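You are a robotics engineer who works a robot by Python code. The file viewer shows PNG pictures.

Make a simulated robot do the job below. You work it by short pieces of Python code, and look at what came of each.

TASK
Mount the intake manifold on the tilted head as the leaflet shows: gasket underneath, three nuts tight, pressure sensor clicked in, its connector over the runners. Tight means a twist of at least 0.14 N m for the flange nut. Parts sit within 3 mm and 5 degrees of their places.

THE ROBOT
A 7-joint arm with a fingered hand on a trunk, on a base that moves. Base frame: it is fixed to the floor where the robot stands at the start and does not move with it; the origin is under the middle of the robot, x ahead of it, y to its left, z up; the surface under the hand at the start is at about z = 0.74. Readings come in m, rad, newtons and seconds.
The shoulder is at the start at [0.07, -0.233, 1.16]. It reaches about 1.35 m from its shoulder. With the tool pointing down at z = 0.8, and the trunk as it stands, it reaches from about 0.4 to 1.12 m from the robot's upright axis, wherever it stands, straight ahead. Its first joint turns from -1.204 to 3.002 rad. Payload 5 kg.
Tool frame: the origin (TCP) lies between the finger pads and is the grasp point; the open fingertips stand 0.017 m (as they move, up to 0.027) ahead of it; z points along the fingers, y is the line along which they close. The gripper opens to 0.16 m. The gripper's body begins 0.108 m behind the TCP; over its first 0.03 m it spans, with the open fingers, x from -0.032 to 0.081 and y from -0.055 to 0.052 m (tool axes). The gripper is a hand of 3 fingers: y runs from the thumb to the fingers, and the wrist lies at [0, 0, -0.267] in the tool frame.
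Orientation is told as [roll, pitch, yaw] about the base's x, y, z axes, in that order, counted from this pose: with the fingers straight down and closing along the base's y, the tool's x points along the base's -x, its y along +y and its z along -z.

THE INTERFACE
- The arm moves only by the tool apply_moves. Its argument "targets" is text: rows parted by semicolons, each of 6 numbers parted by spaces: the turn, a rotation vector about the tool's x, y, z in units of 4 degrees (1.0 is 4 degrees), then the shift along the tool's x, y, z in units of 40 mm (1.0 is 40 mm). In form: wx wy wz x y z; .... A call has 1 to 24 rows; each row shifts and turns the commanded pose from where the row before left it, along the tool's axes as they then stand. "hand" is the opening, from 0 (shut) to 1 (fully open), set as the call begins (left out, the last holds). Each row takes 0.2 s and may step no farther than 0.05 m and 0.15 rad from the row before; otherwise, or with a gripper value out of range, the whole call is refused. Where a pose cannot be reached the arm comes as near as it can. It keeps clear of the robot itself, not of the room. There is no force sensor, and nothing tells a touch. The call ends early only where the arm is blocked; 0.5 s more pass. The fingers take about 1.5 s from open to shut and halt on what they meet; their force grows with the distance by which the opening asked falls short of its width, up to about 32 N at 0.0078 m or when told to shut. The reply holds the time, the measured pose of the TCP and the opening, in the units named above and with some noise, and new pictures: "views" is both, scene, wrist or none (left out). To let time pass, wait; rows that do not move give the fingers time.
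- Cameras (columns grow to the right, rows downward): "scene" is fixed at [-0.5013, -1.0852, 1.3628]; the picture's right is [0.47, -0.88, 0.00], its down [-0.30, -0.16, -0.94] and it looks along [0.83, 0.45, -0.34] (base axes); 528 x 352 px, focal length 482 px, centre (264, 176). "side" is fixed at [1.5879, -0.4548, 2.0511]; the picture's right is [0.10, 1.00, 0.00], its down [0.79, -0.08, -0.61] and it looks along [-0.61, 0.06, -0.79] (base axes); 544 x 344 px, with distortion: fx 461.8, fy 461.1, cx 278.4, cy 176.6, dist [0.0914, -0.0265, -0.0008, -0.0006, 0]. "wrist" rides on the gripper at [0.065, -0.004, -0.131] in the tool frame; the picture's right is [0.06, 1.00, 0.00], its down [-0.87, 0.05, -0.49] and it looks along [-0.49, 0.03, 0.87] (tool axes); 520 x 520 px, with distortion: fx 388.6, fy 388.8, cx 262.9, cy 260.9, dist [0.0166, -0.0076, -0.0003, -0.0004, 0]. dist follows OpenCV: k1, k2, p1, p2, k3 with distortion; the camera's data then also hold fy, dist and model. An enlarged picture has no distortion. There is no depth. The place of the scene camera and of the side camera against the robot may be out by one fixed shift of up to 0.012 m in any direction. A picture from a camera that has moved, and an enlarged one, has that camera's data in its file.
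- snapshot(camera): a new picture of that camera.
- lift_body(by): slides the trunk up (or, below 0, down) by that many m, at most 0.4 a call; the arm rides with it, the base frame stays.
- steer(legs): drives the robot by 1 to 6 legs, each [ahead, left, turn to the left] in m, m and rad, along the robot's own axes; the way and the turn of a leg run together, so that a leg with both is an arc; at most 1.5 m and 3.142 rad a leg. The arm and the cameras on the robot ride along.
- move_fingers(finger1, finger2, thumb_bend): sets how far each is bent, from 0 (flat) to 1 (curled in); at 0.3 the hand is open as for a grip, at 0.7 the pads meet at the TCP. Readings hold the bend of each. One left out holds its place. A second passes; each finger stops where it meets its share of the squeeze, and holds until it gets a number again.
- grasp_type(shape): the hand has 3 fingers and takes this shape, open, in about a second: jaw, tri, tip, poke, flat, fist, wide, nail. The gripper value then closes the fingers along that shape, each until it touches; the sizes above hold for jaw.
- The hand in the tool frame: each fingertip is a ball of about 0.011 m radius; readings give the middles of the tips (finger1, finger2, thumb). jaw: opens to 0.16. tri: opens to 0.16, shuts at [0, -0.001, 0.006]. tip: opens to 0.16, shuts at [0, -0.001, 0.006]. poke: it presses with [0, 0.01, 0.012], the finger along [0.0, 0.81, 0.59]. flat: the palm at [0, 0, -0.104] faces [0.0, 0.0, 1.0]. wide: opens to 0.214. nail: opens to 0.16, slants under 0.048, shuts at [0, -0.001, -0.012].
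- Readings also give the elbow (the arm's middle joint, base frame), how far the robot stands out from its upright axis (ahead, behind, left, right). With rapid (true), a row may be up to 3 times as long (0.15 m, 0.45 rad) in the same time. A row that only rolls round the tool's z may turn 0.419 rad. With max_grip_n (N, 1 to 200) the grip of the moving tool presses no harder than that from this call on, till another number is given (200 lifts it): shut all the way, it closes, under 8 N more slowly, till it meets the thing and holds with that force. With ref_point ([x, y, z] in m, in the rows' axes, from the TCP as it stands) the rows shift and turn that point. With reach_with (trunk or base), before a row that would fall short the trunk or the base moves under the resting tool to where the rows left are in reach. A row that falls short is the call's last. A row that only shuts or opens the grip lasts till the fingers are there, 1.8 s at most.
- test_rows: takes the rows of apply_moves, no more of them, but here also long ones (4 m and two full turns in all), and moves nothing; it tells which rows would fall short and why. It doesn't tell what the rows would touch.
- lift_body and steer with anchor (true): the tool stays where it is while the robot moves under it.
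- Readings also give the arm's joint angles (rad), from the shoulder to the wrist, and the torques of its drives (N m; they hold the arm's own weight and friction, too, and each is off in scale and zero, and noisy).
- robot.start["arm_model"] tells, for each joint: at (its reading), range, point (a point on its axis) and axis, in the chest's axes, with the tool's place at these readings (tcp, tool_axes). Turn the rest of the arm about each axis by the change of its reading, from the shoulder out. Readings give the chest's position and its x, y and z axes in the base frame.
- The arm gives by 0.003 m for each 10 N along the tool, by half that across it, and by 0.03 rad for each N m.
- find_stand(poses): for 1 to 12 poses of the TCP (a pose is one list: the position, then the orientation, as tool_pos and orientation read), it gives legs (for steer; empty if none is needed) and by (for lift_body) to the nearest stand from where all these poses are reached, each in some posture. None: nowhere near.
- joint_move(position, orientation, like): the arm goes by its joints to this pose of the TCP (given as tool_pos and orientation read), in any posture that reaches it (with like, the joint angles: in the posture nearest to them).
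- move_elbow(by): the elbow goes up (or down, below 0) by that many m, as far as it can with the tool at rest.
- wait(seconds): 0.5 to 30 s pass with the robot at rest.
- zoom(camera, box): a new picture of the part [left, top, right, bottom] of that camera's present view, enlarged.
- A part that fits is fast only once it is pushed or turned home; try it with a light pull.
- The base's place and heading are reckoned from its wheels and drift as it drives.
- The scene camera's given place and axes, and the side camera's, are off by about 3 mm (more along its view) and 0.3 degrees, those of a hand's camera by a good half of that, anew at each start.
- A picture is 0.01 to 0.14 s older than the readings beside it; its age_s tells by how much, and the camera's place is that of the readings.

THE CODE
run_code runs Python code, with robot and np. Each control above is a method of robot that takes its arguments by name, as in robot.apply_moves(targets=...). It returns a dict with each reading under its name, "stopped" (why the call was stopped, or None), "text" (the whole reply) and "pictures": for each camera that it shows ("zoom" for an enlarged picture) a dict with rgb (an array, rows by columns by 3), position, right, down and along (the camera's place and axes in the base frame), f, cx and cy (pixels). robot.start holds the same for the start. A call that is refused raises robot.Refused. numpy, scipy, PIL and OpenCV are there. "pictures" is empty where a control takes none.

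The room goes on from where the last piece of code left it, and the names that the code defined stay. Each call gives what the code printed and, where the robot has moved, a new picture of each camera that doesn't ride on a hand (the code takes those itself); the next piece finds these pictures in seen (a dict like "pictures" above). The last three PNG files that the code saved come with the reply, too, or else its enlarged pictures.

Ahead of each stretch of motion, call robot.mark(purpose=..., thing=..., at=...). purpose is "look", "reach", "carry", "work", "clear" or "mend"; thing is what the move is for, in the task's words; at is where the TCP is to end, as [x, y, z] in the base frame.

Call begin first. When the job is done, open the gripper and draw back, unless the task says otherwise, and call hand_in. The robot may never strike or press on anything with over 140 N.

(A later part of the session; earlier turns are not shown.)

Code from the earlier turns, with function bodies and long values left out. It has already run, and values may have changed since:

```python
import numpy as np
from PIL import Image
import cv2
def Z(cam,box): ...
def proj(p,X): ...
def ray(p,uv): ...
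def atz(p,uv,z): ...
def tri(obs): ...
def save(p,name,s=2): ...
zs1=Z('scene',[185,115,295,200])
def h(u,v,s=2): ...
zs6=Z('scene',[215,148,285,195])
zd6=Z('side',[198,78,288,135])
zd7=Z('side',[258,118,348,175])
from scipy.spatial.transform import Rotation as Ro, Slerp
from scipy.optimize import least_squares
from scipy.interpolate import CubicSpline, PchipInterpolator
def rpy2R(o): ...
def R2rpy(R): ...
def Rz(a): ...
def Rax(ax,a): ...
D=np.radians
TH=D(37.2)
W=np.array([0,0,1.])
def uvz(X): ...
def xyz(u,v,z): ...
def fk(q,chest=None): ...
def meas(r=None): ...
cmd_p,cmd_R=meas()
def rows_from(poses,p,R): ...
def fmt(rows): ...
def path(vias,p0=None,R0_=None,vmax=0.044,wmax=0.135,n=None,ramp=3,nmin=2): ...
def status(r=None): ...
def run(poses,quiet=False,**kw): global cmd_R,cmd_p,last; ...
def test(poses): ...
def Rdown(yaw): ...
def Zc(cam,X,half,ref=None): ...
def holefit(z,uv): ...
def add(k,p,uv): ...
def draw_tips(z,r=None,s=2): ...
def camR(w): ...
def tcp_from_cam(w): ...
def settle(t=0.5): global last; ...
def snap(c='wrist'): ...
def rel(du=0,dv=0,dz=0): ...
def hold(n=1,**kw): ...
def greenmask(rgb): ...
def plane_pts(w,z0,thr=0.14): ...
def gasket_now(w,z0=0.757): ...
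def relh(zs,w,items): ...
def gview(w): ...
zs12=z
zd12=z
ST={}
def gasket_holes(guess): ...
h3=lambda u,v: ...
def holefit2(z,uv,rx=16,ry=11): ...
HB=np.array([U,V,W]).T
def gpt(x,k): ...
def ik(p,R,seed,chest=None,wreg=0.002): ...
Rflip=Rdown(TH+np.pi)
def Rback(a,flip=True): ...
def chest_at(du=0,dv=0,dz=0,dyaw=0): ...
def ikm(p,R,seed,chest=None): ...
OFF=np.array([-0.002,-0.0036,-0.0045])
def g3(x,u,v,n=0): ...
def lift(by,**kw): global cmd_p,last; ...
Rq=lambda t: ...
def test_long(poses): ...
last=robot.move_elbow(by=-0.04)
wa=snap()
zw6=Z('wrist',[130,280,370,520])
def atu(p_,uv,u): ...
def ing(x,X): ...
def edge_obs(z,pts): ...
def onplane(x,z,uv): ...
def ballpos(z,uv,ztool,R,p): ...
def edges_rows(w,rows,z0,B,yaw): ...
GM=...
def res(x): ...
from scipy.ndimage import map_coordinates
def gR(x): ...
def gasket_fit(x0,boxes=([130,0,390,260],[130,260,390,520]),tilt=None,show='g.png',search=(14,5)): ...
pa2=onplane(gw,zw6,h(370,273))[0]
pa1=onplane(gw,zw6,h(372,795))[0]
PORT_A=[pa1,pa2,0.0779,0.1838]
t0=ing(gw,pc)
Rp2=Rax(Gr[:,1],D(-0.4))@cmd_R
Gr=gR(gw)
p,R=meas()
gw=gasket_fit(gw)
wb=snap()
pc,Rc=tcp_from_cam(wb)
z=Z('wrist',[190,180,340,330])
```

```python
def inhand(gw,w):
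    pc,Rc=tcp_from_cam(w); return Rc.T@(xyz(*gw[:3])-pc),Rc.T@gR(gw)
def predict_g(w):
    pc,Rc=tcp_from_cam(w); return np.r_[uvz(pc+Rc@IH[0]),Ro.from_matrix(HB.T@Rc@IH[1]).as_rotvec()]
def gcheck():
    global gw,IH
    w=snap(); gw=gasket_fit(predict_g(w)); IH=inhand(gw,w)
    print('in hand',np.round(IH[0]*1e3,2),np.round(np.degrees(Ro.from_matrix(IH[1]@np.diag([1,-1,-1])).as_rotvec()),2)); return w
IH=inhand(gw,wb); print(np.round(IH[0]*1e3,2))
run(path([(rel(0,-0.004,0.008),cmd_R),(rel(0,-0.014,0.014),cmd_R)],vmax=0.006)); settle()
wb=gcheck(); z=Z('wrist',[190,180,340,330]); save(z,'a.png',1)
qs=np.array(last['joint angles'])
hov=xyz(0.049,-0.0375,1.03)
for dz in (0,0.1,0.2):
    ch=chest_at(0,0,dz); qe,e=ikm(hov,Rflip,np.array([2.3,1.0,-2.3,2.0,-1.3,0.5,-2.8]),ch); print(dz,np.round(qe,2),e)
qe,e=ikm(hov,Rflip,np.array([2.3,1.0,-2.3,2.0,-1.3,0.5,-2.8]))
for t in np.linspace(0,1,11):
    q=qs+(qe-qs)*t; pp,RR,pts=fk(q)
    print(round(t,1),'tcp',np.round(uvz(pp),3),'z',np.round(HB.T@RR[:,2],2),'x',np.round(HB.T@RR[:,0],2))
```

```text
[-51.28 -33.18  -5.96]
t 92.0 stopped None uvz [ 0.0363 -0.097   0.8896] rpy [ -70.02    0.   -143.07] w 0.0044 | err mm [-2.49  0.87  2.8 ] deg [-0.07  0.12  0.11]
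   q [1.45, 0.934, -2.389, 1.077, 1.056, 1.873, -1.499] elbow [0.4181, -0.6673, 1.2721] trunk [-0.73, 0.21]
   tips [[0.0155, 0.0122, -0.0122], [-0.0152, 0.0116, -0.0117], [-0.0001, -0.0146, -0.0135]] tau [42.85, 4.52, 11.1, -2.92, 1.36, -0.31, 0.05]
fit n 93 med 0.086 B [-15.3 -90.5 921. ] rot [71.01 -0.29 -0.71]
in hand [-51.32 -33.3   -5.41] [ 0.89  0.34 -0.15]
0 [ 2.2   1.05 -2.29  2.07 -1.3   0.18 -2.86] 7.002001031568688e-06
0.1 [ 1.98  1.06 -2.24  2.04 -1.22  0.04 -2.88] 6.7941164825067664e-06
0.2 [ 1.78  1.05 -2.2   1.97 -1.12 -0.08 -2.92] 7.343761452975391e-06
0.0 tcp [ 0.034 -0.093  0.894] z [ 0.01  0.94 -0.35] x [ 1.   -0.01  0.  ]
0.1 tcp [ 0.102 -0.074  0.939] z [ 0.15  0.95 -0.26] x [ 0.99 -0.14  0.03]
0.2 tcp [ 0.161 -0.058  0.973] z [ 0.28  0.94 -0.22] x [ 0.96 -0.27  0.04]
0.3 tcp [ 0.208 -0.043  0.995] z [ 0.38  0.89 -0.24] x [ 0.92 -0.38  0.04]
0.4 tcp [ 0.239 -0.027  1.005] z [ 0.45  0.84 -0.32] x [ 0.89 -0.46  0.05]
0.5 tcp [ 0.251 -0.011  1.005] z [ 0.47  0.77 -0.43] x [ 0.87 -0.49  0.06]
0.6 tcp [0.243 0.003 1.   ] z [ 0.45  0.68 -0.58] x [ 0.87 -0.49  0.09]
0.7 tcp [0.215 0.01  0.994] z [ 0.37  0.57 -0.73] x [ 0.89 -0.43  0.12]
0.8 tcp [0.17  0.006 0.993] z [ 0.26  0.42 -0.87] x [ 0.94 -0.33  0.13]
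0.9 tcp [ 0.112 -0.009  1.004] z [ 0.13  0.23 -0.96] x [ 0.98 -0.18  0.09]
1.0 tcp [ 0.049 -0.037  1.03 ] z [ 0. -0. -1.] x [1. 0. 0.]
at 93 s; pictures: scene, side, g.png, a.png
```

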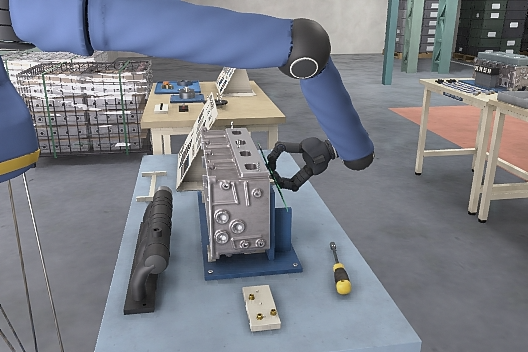

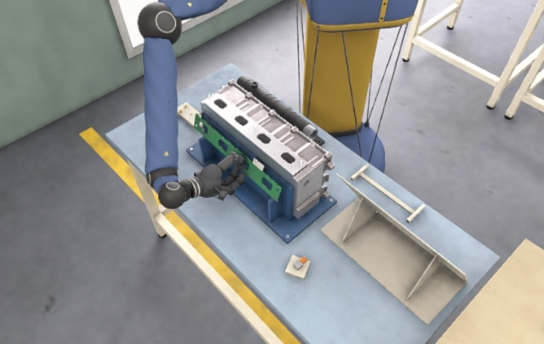

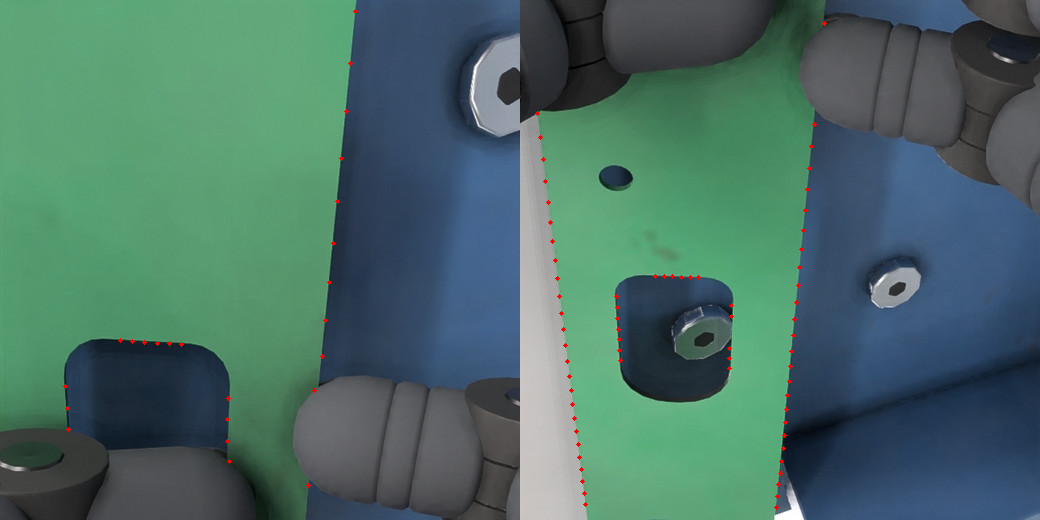

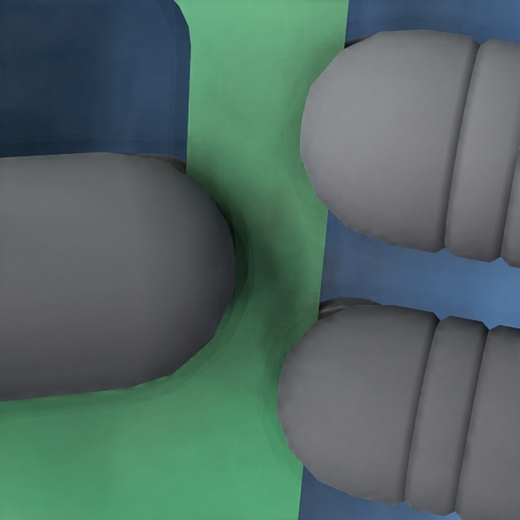

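```python
Rq=lambda t: fk(qs+(qe-qs)*t)[1]
Rgoal=Rz(TH+D(0.35))@IH[1].T   # gasket level, edges along the head
print(np.degrees(R2rpy(Rgoal)))
hovB=xyz(-0.0021,-0.0031,1.003+0.025); hov=hovB-Rgoal@IH[0]; print(uvz(hov))
vias=[(xyz(0.04,-0.112,0.97),cmd_R),(xyz(0.06,-0.118,1.05),Rq(0.1)),(xyz(0.085,-0.11,1.085),Rq(0.3)),(xyz(0.09,-0.085,1.09),Rq(0.55)),(xyz(0.07,-0.055,1.08),Rq(0.8)),(xyz(0.052,-0.039,1.05),Rq(0.97)),(hov,Rgoal)]
ps=path(vias,vmax=0.03,wmax=0.075,ramp=4); print(len(ps)); test_long(ps)
q=np.array(last['joint angles'])
corn=np.array([[*GM[k],0] for k in('Af','Ab','Cf','Cb')])
for pp,RR in ps[::2]:
    q,e=ik(pp,RR,q,wreg=0.003); Gc=uvz(pp+(RR@(IH[0][:,None]+IH[1]@corn.T)).T)
    print(np.round(q,2),round(e,4),'Cf',np.round(Gc[2],3),'Cb',np.round(Gc[3],3),'Af',np.round(Gc[0],3))
```

```text
[   0.8886   -0.3391 -142.606 ]
[ 0.0493 -0.0363  1.0228]
33
would fall short: row 6, 7, 8, 9, 10, 11, 12, 13, 14, 15, 16, 17 (row 6: joint 3, 5 at its end (1 is at the shoulder); short by 0.004 m and 0.052 rad; another posture of the arm reaches the last pose; with reach_with the robot looks for a place from which the rows are in reach)
fingertips at the last pose, as now bent (base frame): [[0.651, -0.428, 1.037], [0.627, -0.446, 1.036], [0.623, -0.415, 1.038]]
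[ 1.43  0.93 -2.36  1.05  1.02  1.89 -1.53] 0.0 Cf [-0.221 -0.085  0.937] Cb [-0.221 -0.103  0.884] Af [ 0.207 -0.09   0.94 ]
[ 1.48  0.95 -2.35  1.09  1.    1.91 -1.51] 0.0 Cf [-0.221 -0.091  0.969] Cb [-0.221 -0.11   0.916] Af [ 0.207 -0.096  0.972]
[ 1.55  1.   -2.32  1.14  0.94  1.93 -1.47] 0.0 Cf [-0.219 -0.095  1.024] Cb [-0.219 -0.113  0.971] Af [ 0.208 -0.107  1.029]
[ 1.59  1.07 -2.23  1.2   0.83  1.89 -1.46] 0.0 Cf [-0.204 -0.079  1.077] Cb [-0.204 -0.094  1.023] Af [ 0.221 -0.13   1.09 ]
[ 1.65  1.11 -2.27  1.26  0.87  1.75 -1.38] 0.0 Cf [-0.178 -0.042  1.108] Cb [-0.179 -0.056  1.054] Af [ 0.235 -0.152  1.126]
[ 1.84  1.11 -2.54  1.34  0.96  1.54 -1.34] 0.0001 Cf [-0.153 -0.001  1.121] Cb [-0.156 -0.014  1.067] Af [ 0.24  -0.168  1.141]
[ 1.79  1.03 -2.57  1.23  1.47  1.53 -0.87] 0.0335 Cf [-0.141  0.03   1.12 ] Cb [-0.147  0.01   1.068] Af [ 0.242 -0.161  1.145]
[ 1.8   1.01 -2.57  1.2   1.47  1.57 -0.84] 0.0749 Cf [-0.129  0.061  1.114] Cb [-0.139  0.036  1.065] Af [ 0.241 -0.151  1.148]
[ 1.83  0.98 -2.57  1.18  1.47  1.67 -0.82] 0.1007 Cf [-0.133  0.067  1.104] Cb [-0.145  0.036  1.06 ] Af [ 0.244 -0.13   1.148]
[ 1.86  0.95 -2.57  1.17  1.47  1.77 -0.79] 0.1252 Cf [-0.144  0.07   1.093] Cb [-0.156  0.032  1.054] Af [ 0.242 -0.108  1.144]
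[ 1.78  0.98 -2.32  1.19  1.47  2.01 -0.64] 0.1479 Cf [-0.155  0.07   1.082] Cb [-0.168  0.027  1.049] Af [ 0.239 -0.088  1.138]
[ 1.87  0.92 -2.48  1.19  1.47  2.01 -0.68] 0.1712 Cf [-0.167  0.066  1.073] Cb [-0.179  0.019  1.046] Af [ 0.236 -0.067  1.128]
[ 1.91  0.86 -2.57  1.18  1.47  2.01 -0.73] 0.19 Cf [-0.18   0.054  1.066] Cb [-0.19   0.002  1.046] Af [ 0.233 -0.045  1.115]
[ 1.88  0.83 -2.57  1.15  1.47  2.01 -0.77] 0.2142 Cf [-0.193  0.04   1.06 ] Cb [-0.2   -0.014  1.046] Af [ 0.229 -0.024  1.097]
[ 1.85  0.8  -2.57  1.11  1.47  2.01 -0.82] 0.2429 Cf [-0.203  0.025  1.051] Cb [-0.207 -0.03   1.045] Af [ 0.223 -0.004  1.073]
[ 1.8   0.76 -2.57  1.06  1.47  2.01 -0.87] 0.2663 Cf [-0.209  0.014  1.036] Cb [-0.21  -0.042  1.035] Af [0.219 0.009 1.042]
[ 1.78  0.75 -2.57  1.03  1.47  2.01 -0.89] 0.2744 Cf [-0.211  0.01   1.028] Cb [-0.211 -0.046  1.028] Af [0.217 0.013 1.028]
at 93 s; pictures: scene, side
```

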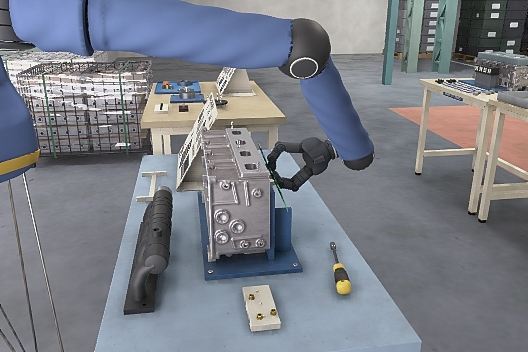

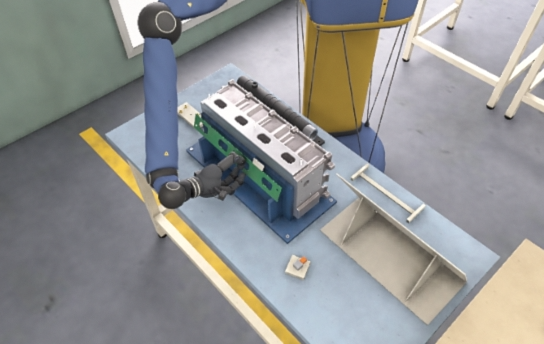

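```python
def jpath(qv,vmax=0.03,wmax=0.08,ramp=4):
    P_=[fk(q) for q in qv]
    t=np.r_[0,np.cumsum([np.linalg.norm(qv[i+1]-qv[i]) for i in range(len(qv)-1)])]
    f=PchipInterpolator(t,np.array(qv)); tt=np.linspace(0,t[-1],60)[1:]
    p0,R0m,_=P_[0]; dp=cmd_p-p0; dR=cmd_R@R0m.T
    return [(fk(f(x))[0]+dp,dR@fk(f(x))[1]) for x in tt]
def show_clear(ps,step=3):
    for pp,RR in ps[::step]:
        Gc=uvz(pp+(RR@(IH[0][:,None]+IH[1]@corn.T)).T)
        print('tcp',np.round(uvz(pp),3),'Cf',np.round(Gc[2],3),'Cb',np.round(Gc[3],3),'Af',np.round(Gc[0],3),'Ab',np.round(Gc[1],3))
qs=np.array(last['joint angles'])
q1,_=ik(xyz(0.04,-0.11,0.98),cmd_R,qs,wreg=0.003)
def ikfix(pos,q5,q6,seed):
    def f(x):
        q=np.r_[x[:4],q5,q6,x[4]]; pp,RR,_=fk(q)
        return np.r_[pp-pos,0.1*RR[2,0],0.01*(x-np.r_[seed[:4],seed[6]])]
    x=least_squares(f,np.r_[seed[:4],seed[6]]).x; return np.r_[x[:4],q5,q6,x[4]]
q2=ikfix(xyz(0.07,-0.11,1.07),0.6,1.85,q1)
q3=ikfix(xyz(0.11,-0.09,1.11),0.0,1.57,q2)
q4=ikfix(xyz(0.09,-0.06,1.10),-0.7,1.0,(q3+qe)/2)
q5,_=ik(xyz(0.05,-0.036,1.06),Rgoal,qe,wreg=0.003)
for q in (qs,q1,q2,q3,q4,q5): print(np.round(q,2),np.round(HB.T@fk(q)[1][:,2],2))
vj=jpath([qs,q1,q2,q3,q4,q5])
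ps=path(vj[:-3]+[(hov,Rgoal)],vmax=0.03,wmax=0.09,ramp=4); print(len(ps)); test(ps[:24]); test_long(ps); show_clear(ps)
```

```text
[ 1.45  0.93 -2.39  1.08  1.06  1.87 -1.5 ] [ 0.01  0.94 -0.35]
[ 1.57  1.   -2.34  1.15  0.97  1.93 -1.46] [ 0.01  0.94 -0.34]
[ 1.65  1.08 -2.25  1.25  0.6   1.85 -1.6 ] [ 0.14  0.97 -0.21]
[ 1.71  1.19 -2.14  1.43  0.    1.57 -2.  ] [ 0.39  0.92 -0.11]
[ 2.02  1.36 -2.21  1.74 -0.7   1.   -2.37] [ 0.55  0.69 -0.47]
[ 2.24  1.04 -2.27  2.08 -1.34  0.21 -2.85] [-0.01 -0.02 -1.  ]
34
every row is in reach
fingertips at the last pose, as now bent (base frame): [[0.662, -0.418, 1.054], [0.632, -0.424, 1.051], [0.641, -0.4, 1.068]]
every row is in reach
fingertips at the last pose, as now bent (base frame): [[0.651, -0.428, 1.037], [0.627, -0.446, 1.036], [0.622, -0.415, 1.038]]
tcp [ 0.039 -0.099  0.892] Cf [-0.221 -0.085  0.937] Cb [-0.221 -0.104  0.884] Af [ 0.207 -0.09   0.94 ] Ab [ 0.207 -0.108  0.887]
tcp [ 0.043 -0.112  0.95 ] Cf [-0.218 -0.099  0.995] Cb [-0.217 -0.118  0.942] Af [ 0.21  -0.101  0.998] Ab [ 0.211 -0.12   0.945]
tcp [ 0.062 -0.116  1.034] Cf [-0.196 -0.087  1.08 ] Cb [-0.197 -0.101  1.026] Af [ 0.23  -0.124  1.084] Ab [ 0.229 -0.138  1.03 ]
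tcp [ 0.1   -0.105  1.101] Cf [-0.15  -0.032  1.145] Cb [-0.151 -0.038  1.09 ] Af [ 0.261 -0.152  1.151] Ab [ 0.26  -0.157  1.096]
tcp [ 0.114 -0.089  1.103] Cf [-0.109  0.042  1.161] Cb [-0.115  0.036  1.106] Af [ 0.262 -0.172  1.145] Ab [ 0.256 -0.178  1.09 ]
tcp [ 0.1   -0.076  1.105] Cf [-0.095  0.095  1.156] Cb [-0.108  0.08   1.104] Af [ 0.24  -0.172  1.149] Ab [ 0.227 -0.187  1.096]
tcp [ 0.089 -0.049  1.076] Cf [-0.105  0.127  1.11 ] Cb [-0.123  0.101  1.064] Af [ 0.236 -0.131  1.124] Ab [ 0.218 -0.157  1.078]
tcp [ 0.079 -0.031  1.055] Cf [-0.129  0.131  1.071] Cb [-0.148  0.093  1.035] Af [ 0.238 -0.087  1.103] Ab [ 0.219 -0.125  1.066]
tcp [ 0.069 -0.025  1.044] Cf [-0.158  0.11   1.048] Cb [-0.174  0.064  1.022] Af [ 0.237 -0.05   1.086] Ab [ 0.221 -0.097  1.06 ]
tcp [ 0.06  -0.028  1.043] Cf [-0.184  0.073  1.041] Cb [-0.195  0.02   1.026] Af [ 0.232 -0.02   1.073] Ab [ 0.222 -0.073  1.058]
tcp [ 0.053 -0.034  1.035] Cf [-0.204  0.028  1.037] Cb [-0.207 -0.028  1.033] Af [0.223 0.004 1.048] Ab [ 0.22  -0.052  1.044]
tcp [ 0.049 -0.036  1.023] Cf [-0.211  0.01   1.028] Cb [-0.211 -0.046  1.028] Af [0.217 0.013 1.028] Ab [ 0.217 -0.043  1.028]
at 93 s; pictures: scene, side
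```

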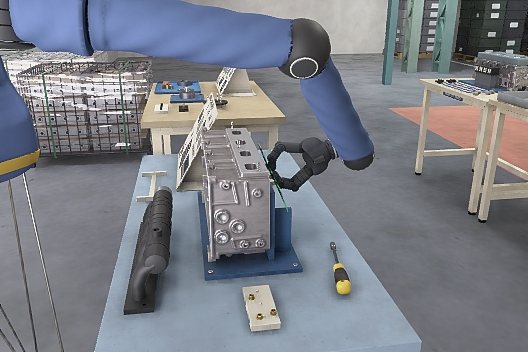

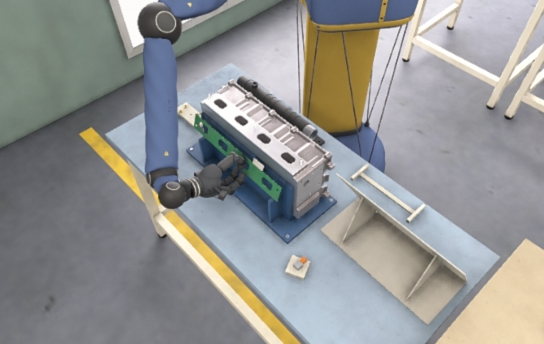

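```python
robot.mark(purpose='carry',thing='gasket',at=[float(x) for x in hov])
n=len(vj); vj2=[(p_+[0,0,0.028*np.sin(np.pi*np.clip((i/n-0.45)/0.55,0,1))],R_) for i,(p_,R_) in enumerate(vj)]
k=int(n*0.66)
psA=path(vj2[:k],vmax=0.03,wmax=0.09,ramp=4); print(len(psA))
r=robot.test_rows(targets=fmt(rows_from(psA[:24],cmd_p,cmd_R))); print(r['text'])
if 'every row is in reach' in r['text'] and len(psA)<=24:
    run(psA); wb=gcheck(); z=Z('wrist',[190,180,340,330]); save(z,'a.png',1)
    psB=path(vj2[k:-3]+[(hov,Rgoal)],vmax=0.03,wmax=0.08,ramp=4); print(len(psB)); test(psB)
```

```text
19
every row is in reach
fingertips at the last pose, as now bent (base frame): [[0.706, -0.442, 1.12], [0.676, -0.44, 1.12], [0.691, -0.431, 1.145]]
t 97.1 stopped None uvz [ 0.0968 -0.07    1.1257] rpy [-65.43  -0.63 178.36] w 0.0038 | err mm [-0.96  1.11  1.55] deg [-0.14 -0.08 -0.06]
   q [2.278, 1.311, -2.532, 1.735, -0.457, 1.089, -2.206] elbow [0.217, -0.7693, 1.4249] trunk [-0.73, 0.21]
   tips [[0.0154, 0.0122, -0.0115], [-0.0145, 0.0124, -0.0122], [-0.0001, -0.0146, -0.0135]] tau [28.76, -27.79, 20.09, -1.42, 2.04, 0.93, 0.23]
fit n 90 med 0.067 B [  63.9  -32.6 1159. ] rot [ 67.08   1.42 -38.59]
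in hand [-50.39 -34.19  -6.22] [ 1.67 -0.59  0.78]
21
every row is in reach
fingertips at the last pose, as now bent (base frame): [[0.651, -0.428, 1.036], [0.627, -0.446, 1.037], [0.622, -0.416, 1.038]]
at 97 s; pictures: scene, side, g.png, a.png
```

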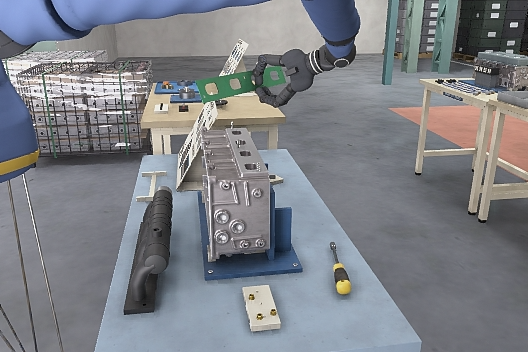

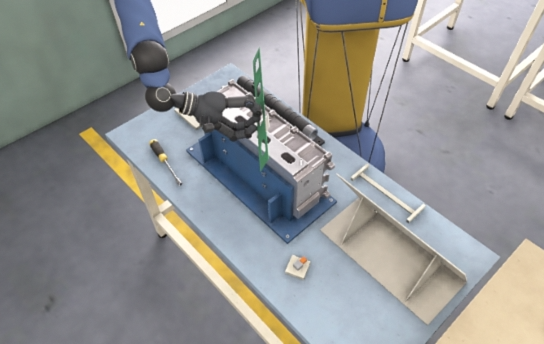

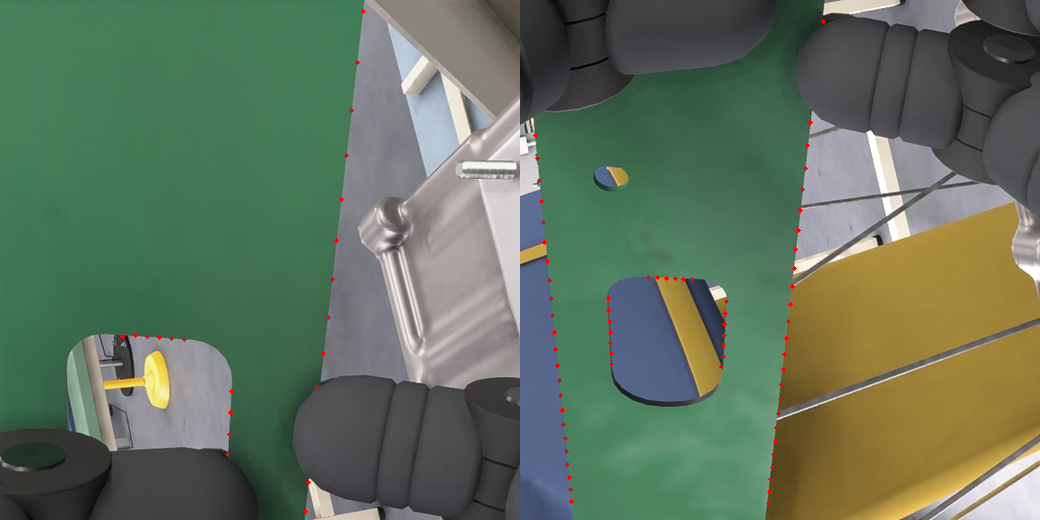

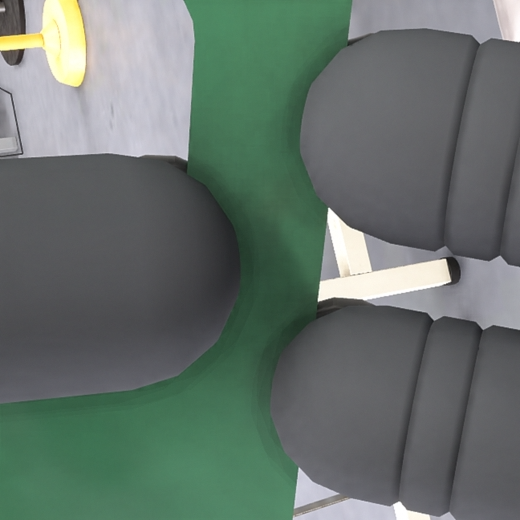

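```python
run(psB); settle(); wb=gcheck(); z=Z('wrist',[190,180,340,330]); save(z,'w.png',1)
def views_gasket():
    global zs12,zd12
    zs12=Zc('scene',xyz(-0.03,-0.014,1.005),36); save(zs12,'a.png',3)
    zd12=Zc('side',xyz(0,-0.014,1.0),50); save(zd12,'b.png',3)
views_gasket()
```

```text
t 102.0 stopped None uvz [ 0.0493 -0.0341  1.027 ] rpy [   1.03   -0.57 -142.55] w 0.0038 | err mm [-0.05  2.22  4.19] deg [-0.26  0.1   0.06]
   q [2.187, 1.051, -2.269, 2.093, -1.316, 0.161, -2.836] elbow [0.333, -0.7077, 1.4975] trunk [-0.73, 0.21]
   tips [[0.0152, 0.0117, -0.0121], [-0.0149, 0.0107, -0.0121], [-0.0001, -0.0146, -0.0135]] tau [35.48, -17.95, 17.92, -2.09, 0.35, -0.26, -0.05]
fit n 93 med 0.067 B [  -1.9    1.3 1026. ] rot [-4.11  0.54 -1.28]
in hand [-50.05 -35.84  -2.6 ] [-3.1  -0.1   1.46]
at 102 s; pictures: scene, side, w.png, a.png, b.png
```

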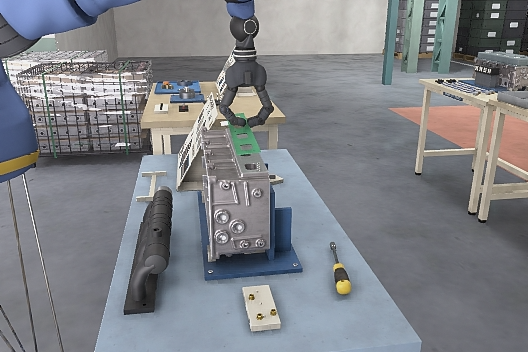

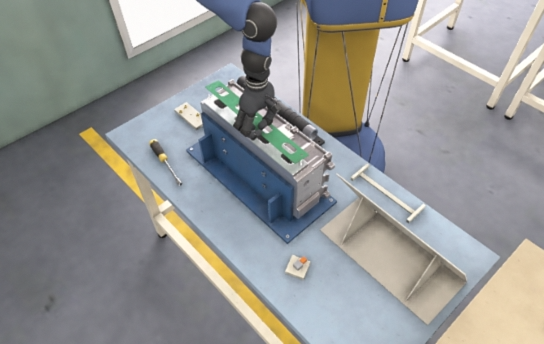

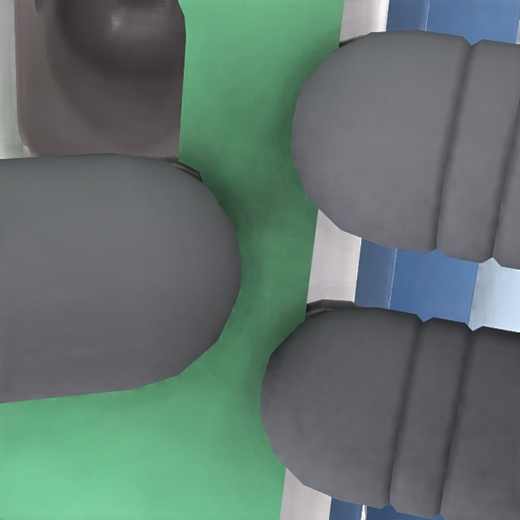

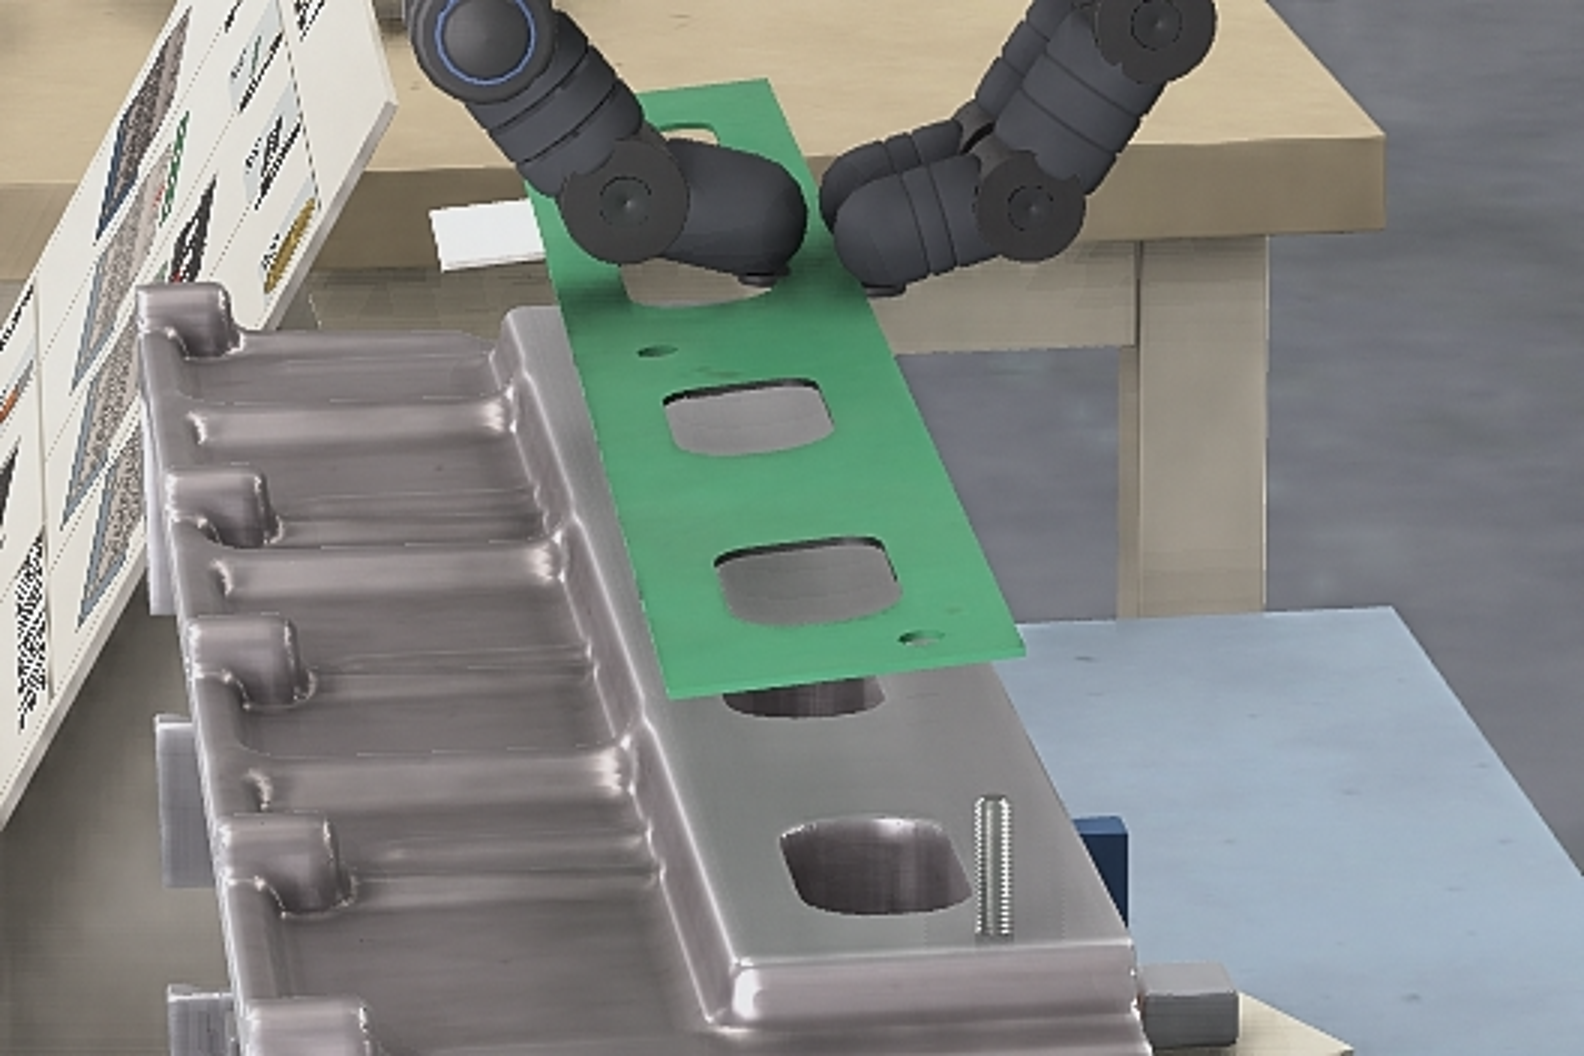

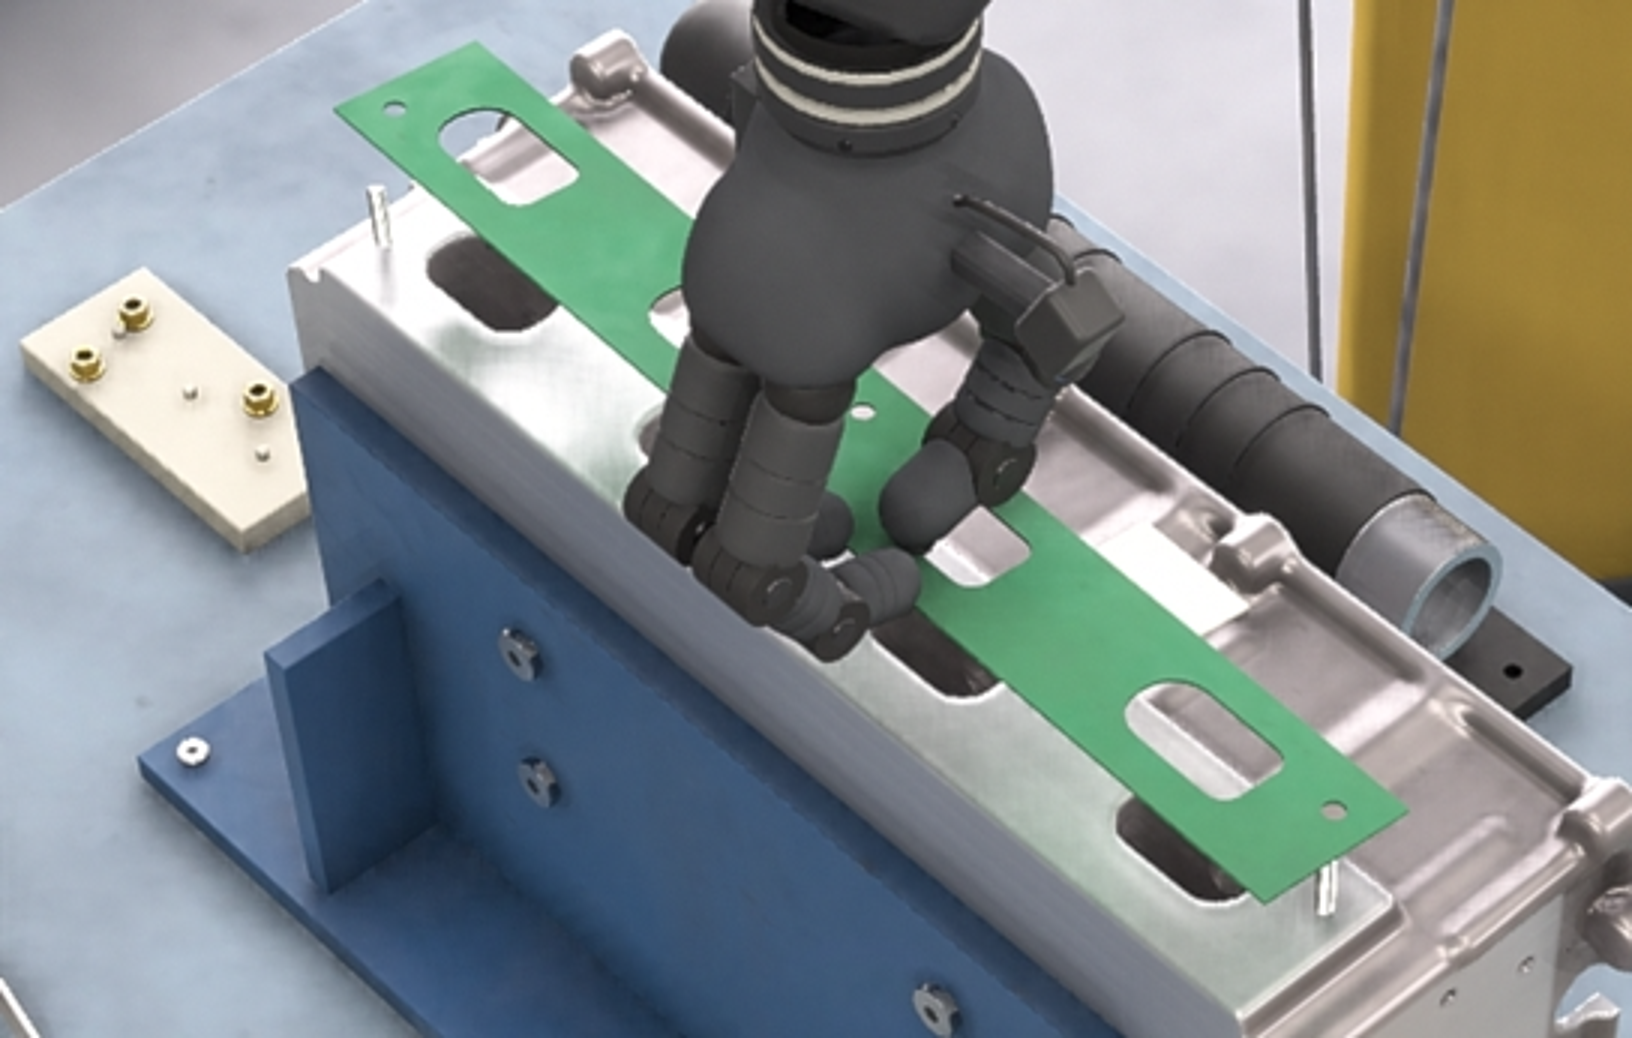

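```python
def fit_fixed(obs,x0,M=GM):
    f=lambda x:np.concatenate([(proj(p_,g3(x,*M[k]))-np.array(uv))*np.linalg.norm(xyz(*x[:3])-p_['position'])/p_['f']*1e3 for k,p_,uv in obs])
    s=least_squares(f,x0); print('pose',np.round(s.x[:3]*1e3,2),np.round(np.degrees(Ro.from_rotvec(s.x[3:]).as_euler('xyz')),2),'rms mm',np.round(np.sqrt(np.mean(s.fun**2)),2)); return s.x
stud_obs=[('C',zs6,h(662,208)),('C',zd6,h(133,204)),('B',zs1,h(514,205)),('B',zd6,h(686,539)),('A',zs1,h(460,57)),('A',zd7,h(520,502))]
xs=fit_fixed(stud_obs,[0,0,1.007,0,0,0])
for k in 'ABC': print(k,np.round((g3(xs,*GM[k])-ST[k])@HB*1e3,2))
xt=np.array([xs[0],xs[1],1.0076,0,0,Ro.from_rotvec(xs[3:]).as_euler('xyz')[2]])
ob=[(k,zs12,h3(*uv)) for k,uv in dict(B=(657,351),C=(920,638),Cf=(669,691),Cb=(1025,649),Ab=(767,78)).items()]+[(k,zd12,h3(*uv)) for k,uv in dict(A=(1334,810),B=(862,412),C=(394,107),Cf=(475,41),Cb=(333,107),Af=(1408,811),Ab=(1264,901)).items()]
xg=fit_fixed(ob,[0,0,1.03,0,0,0])
def correction(xg,xt,dz):
    dR=gR(xt)@gR(xg).T; Bn=xyz(*xt[:3])+dz*W; Bo=xyz(*xg[:3]); tcp=meas()[0]-HB@OFF
    return cmd_p+(Bn+dR@(tcp-Bo))-tcp,dR@cmd_R
pn,Rn=correction(xg,xt,0.0016+0.0045); print(np.round((pn-cmd_p)@HB*1e3,1))
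test(path([(pn,Rn)]))
```

```text
pose [  -0.53    0.61 1007.4 ] [-2.02 -0.15  0.42] rms mm 0.49
A [-0.52  0.07  0.38]
B [-0.33  0.11 -0.2 ]
C [-0.43  0.48  0.21]
pose [  -0.12    7.   1030.82] [-5.03  0.55 -1.07] rms mm 0.5
[  0.5  -5.  -19.8]
every row is in reach
fingertips at the last pose, as now bent (base frame): [[0.654, -0.431, 1.016], [0.63, -0.449, 1.017], [0.627, -0.422, 1.02]]
at 102 s; pictures: scene, side
```

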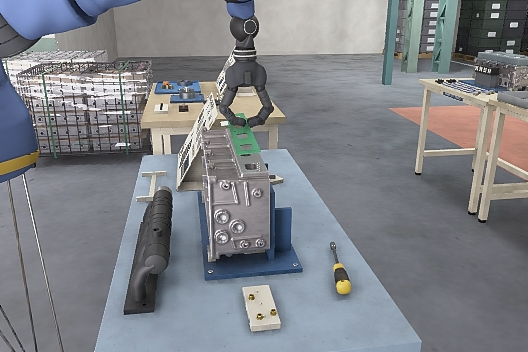

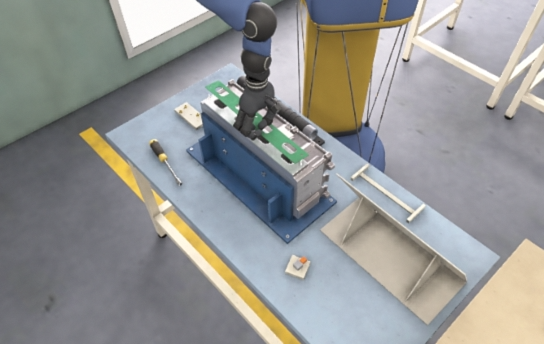

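```python
run(path([(pn+0.008*W,Rn),(pn,Rn)],vmax=0.008,wmax=0.03)); settle()
wb=gcheck(); z=Z('wrist',[130,230,290,390]); save(z,'w.png',1)
views_gasket()
```

```text
t 104.1 stopped None uvz [ 0.049  -0.0401  1.006 ] rpy [  -3.9     0.23 -141.06] w 0.0001 | err mm [-0.84  1.28  3.01] deg [-0.24 -0.07  0.08]
   q [2.147, 1.075, -2.269, 2.037, -1.279, 0.215, -2.927] elbow [0.3306, -0.7096, 1.4803] trunk [-0.73, 0.21]
   tips [[0.0147, 0.0061, -0.0129], [-0.014, 0.0048, -0.0123], [0.0001, -0.0076, -0.0139]] tau [35.95, -17.07, 17.13, -1.53, 0.29, -0.21, 0.32]
numpy/_core/fromnumeric.py:3860: RuntimeWarning: Mean of empty slice.
  return _methods._mean(a, axis=axis, dtype=dtype,
numpy/_core/_methods.py:144: RuntimeWarning: invalid value encountered in scalar divide
  ret = ret.dtype.type(ret / rcount)
fit n 0 med nan B [  -3.1   -6.7 1010.1] rot [ 0.82 -0.03  0.11]
in hand [-50.05 -35.84  -2.6 ] [-3.1  -0.1   1.46]
at 107 s; pictures: scene, side, w.png, a.png, b.png
```

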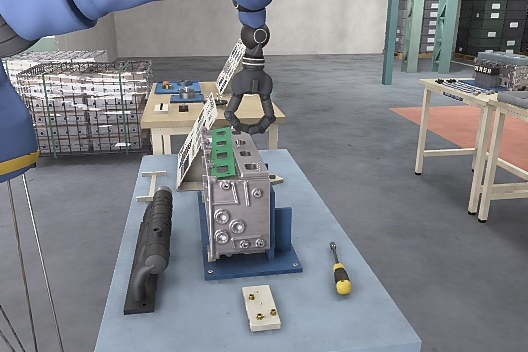

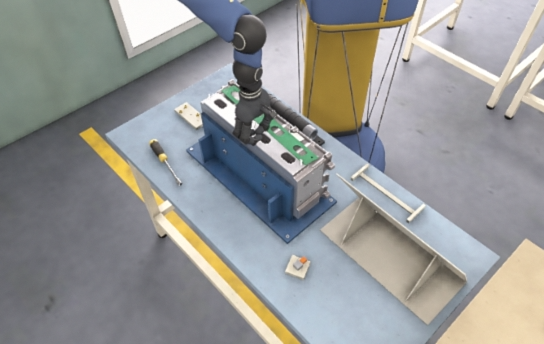

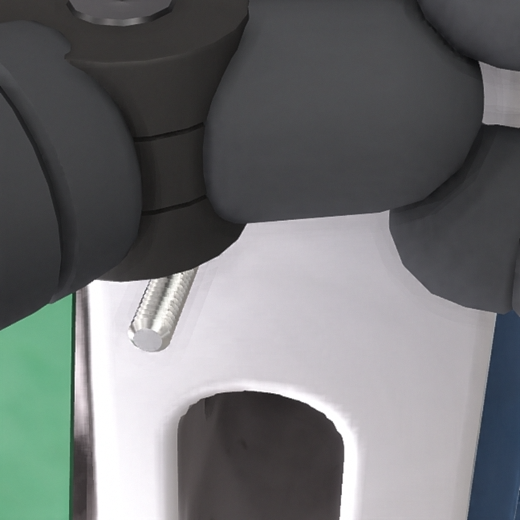

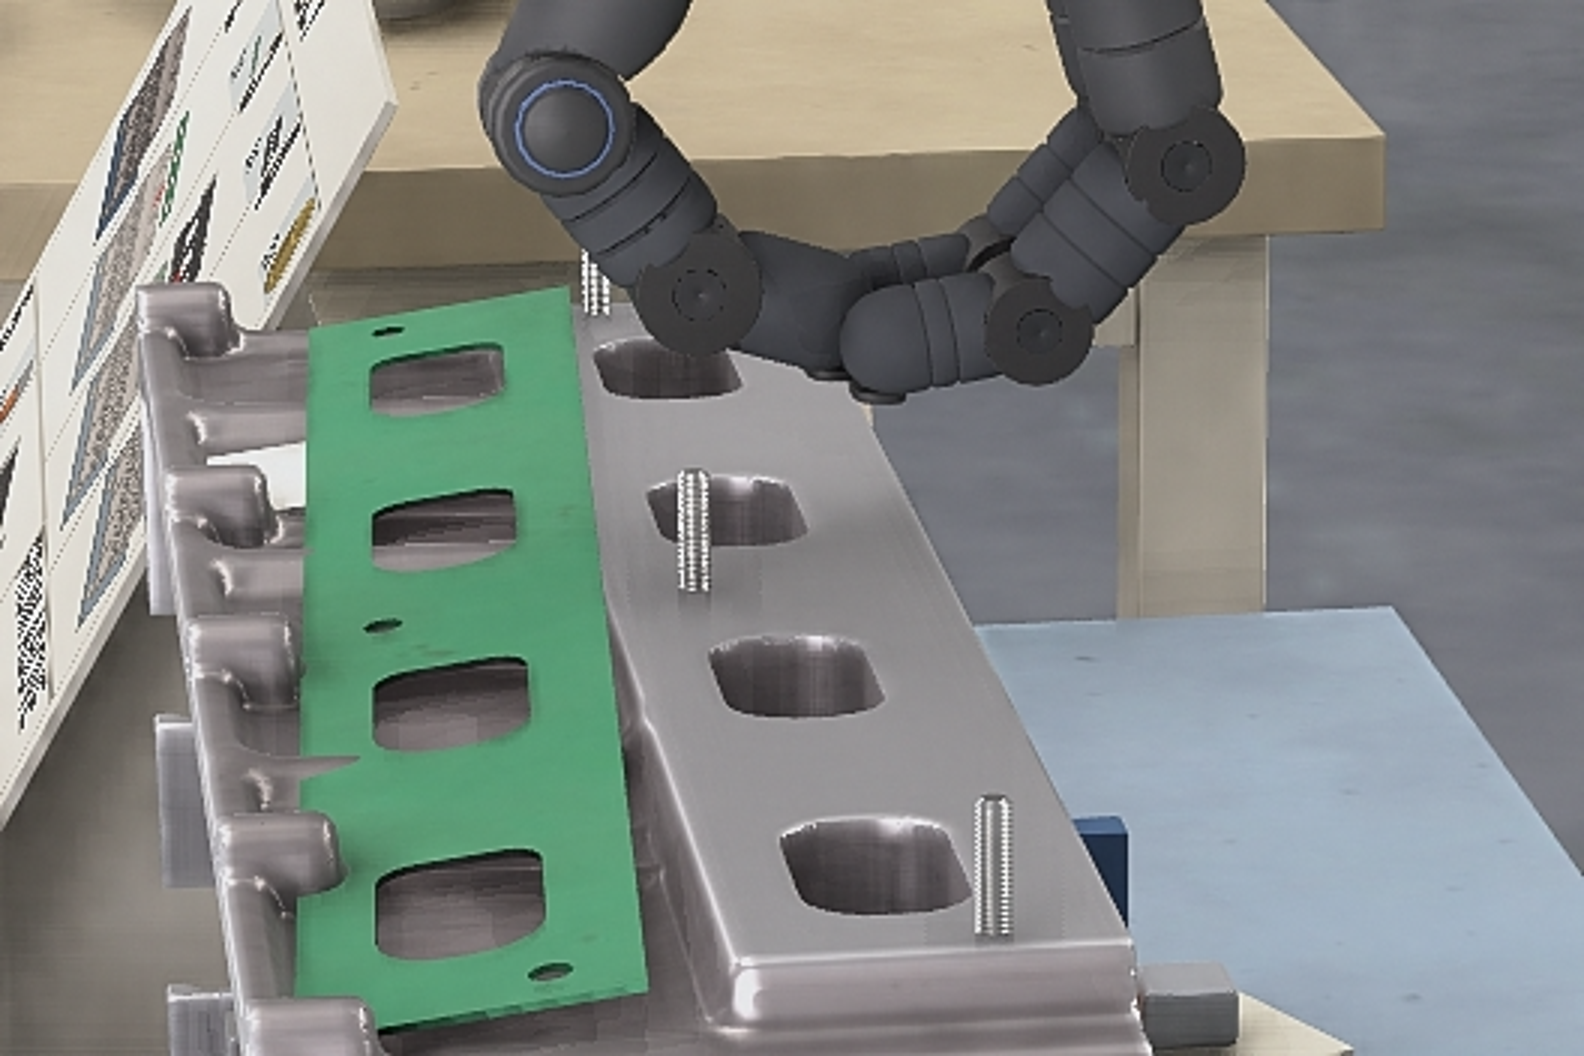

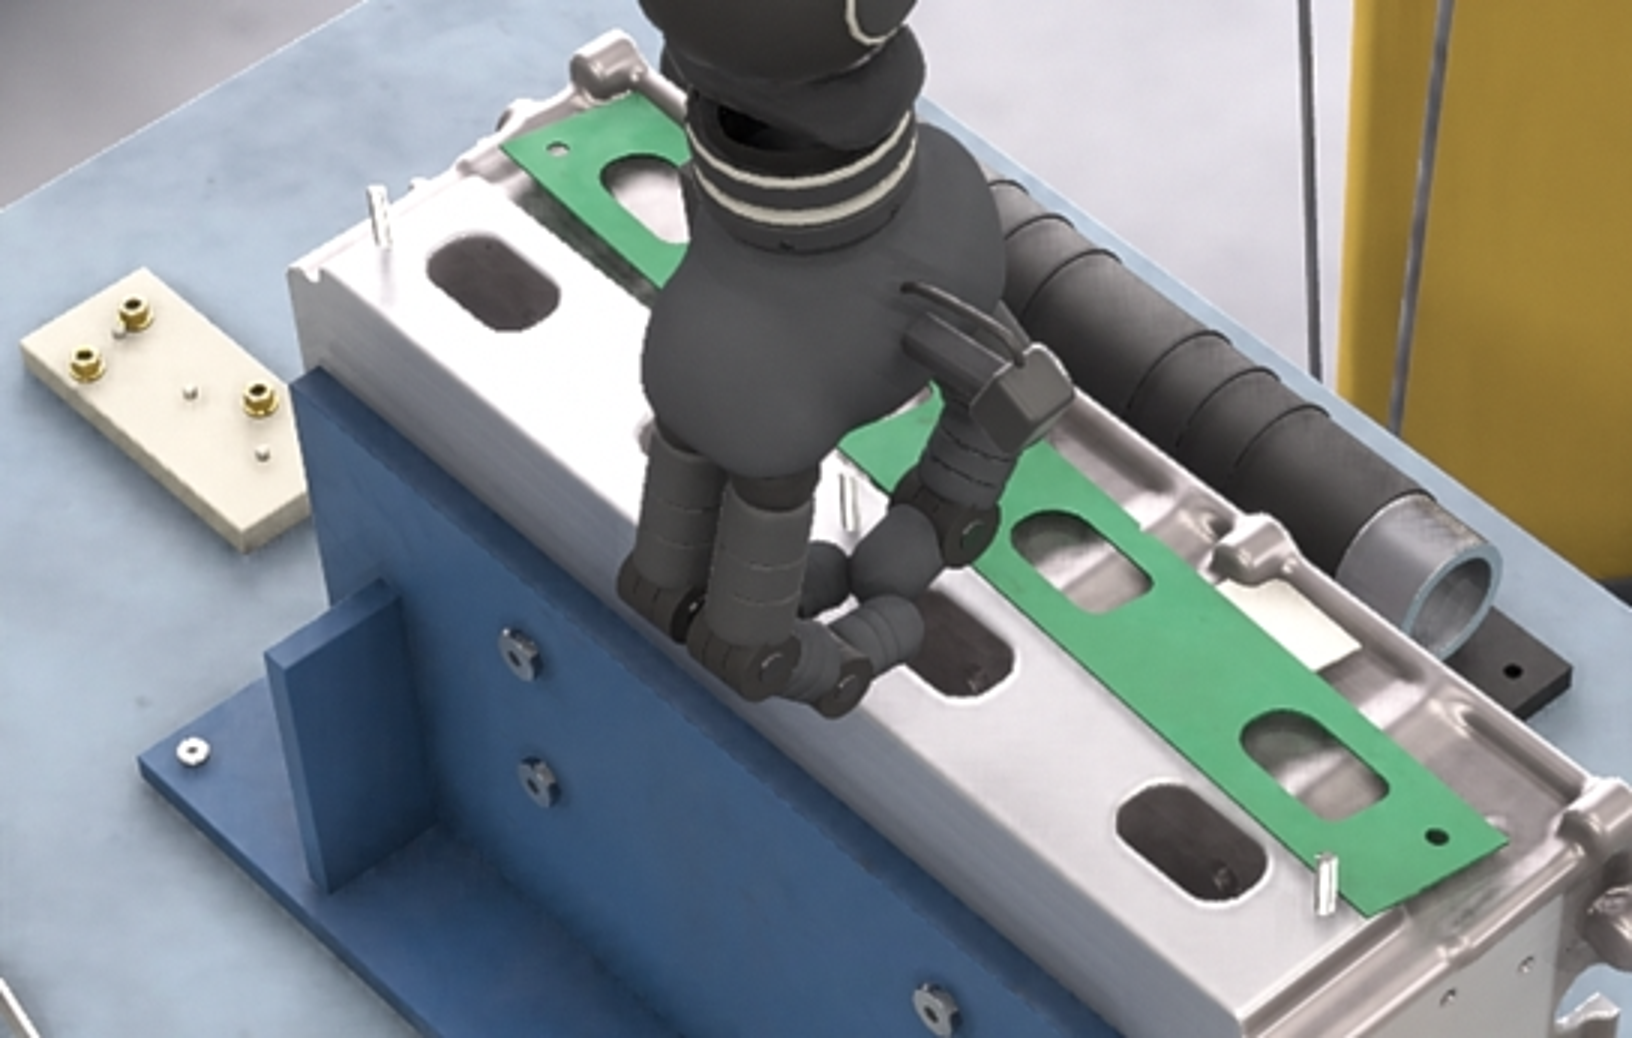

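```python
ob=[(k,zs12,h3(*uv)) for k,uv in dict(A=(387,331),B=(382,626),C=(550,971),Af=(310,328),Ab=(570,287),Cb=(648,988)).items()]+[(k,zd12,h3(*uv)) for k,uv in dict(A=(1436,836),C=(558,149),Cb=(500,146),Af=(1509,843),Ab=(1368,915)).items()]
xg=fit_fixed(ob,[0,0.06,0.975,-0.2,0,0])
for u in (-0.209,-0.1,-0.05,0,0.05,0.1,0.16,0.219): print(u,'front',np.round(uvz(g3(xg,u,0.0147,-0.0016))*1e3,1),'back',np.round(uvz(g3(xg,u,-0.0412,-0.0016))*1e3,1))
wb=snap(); save(wb,'w.png',2)
status()
```

```text
pose [  1.38  58.6  980.33] [-8.35 -0.66 -3.32] rms mm 0.51
-0.209 front [-206.4   85.   974.2] back [-209.7   29.8  982.3]
-0.1 front [-97.6  78.7 975.5] back [-100.9   23.5  983.6]
-0.05 front [-47.7  75.8 976. ] back [-51.   20.6 984.2]
0 front [  2.3  72.9 976.6] back [ -1.   17.7 984.7]
0.05 front [ 52.2  70.  977.2] back [ 48.9  14.8 985.3]
0.1 front [102.1  67.1 977.8] back [ 98.8  11.9 985.9]
0.16 front [162.   63.6 978.5] back [158.7   8.4 986.6]
0.219 front [220.9  60.2 979.1] back [217.6   5.  987.3]
t 104.7 stopped None uvz [ 0.049  -0.0399  1.006 ] rpy [  -3.9     0.23 -141.06] w 0.0001 | err mm [-0.86  1.42  3.01] deg [-0.24 -0.07  0.08]
   q [2.147, 1.075, -2.269, 2.037, -1.279, 0.215, -2.927] elbow [0.3301, -0.7151, 1.4796] trunk [-0.73, 0.21]
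   tips [[0.0147, 0.0061, -0.0129], [-0.014, 0.0048, -0.0123], [0.0001, -0.0076, -0.0139]] tau [35.44, -17.76, 17.46, -1.97, 0.36, -0.07, -0.01]
at 109 s; pictures: w.png
```

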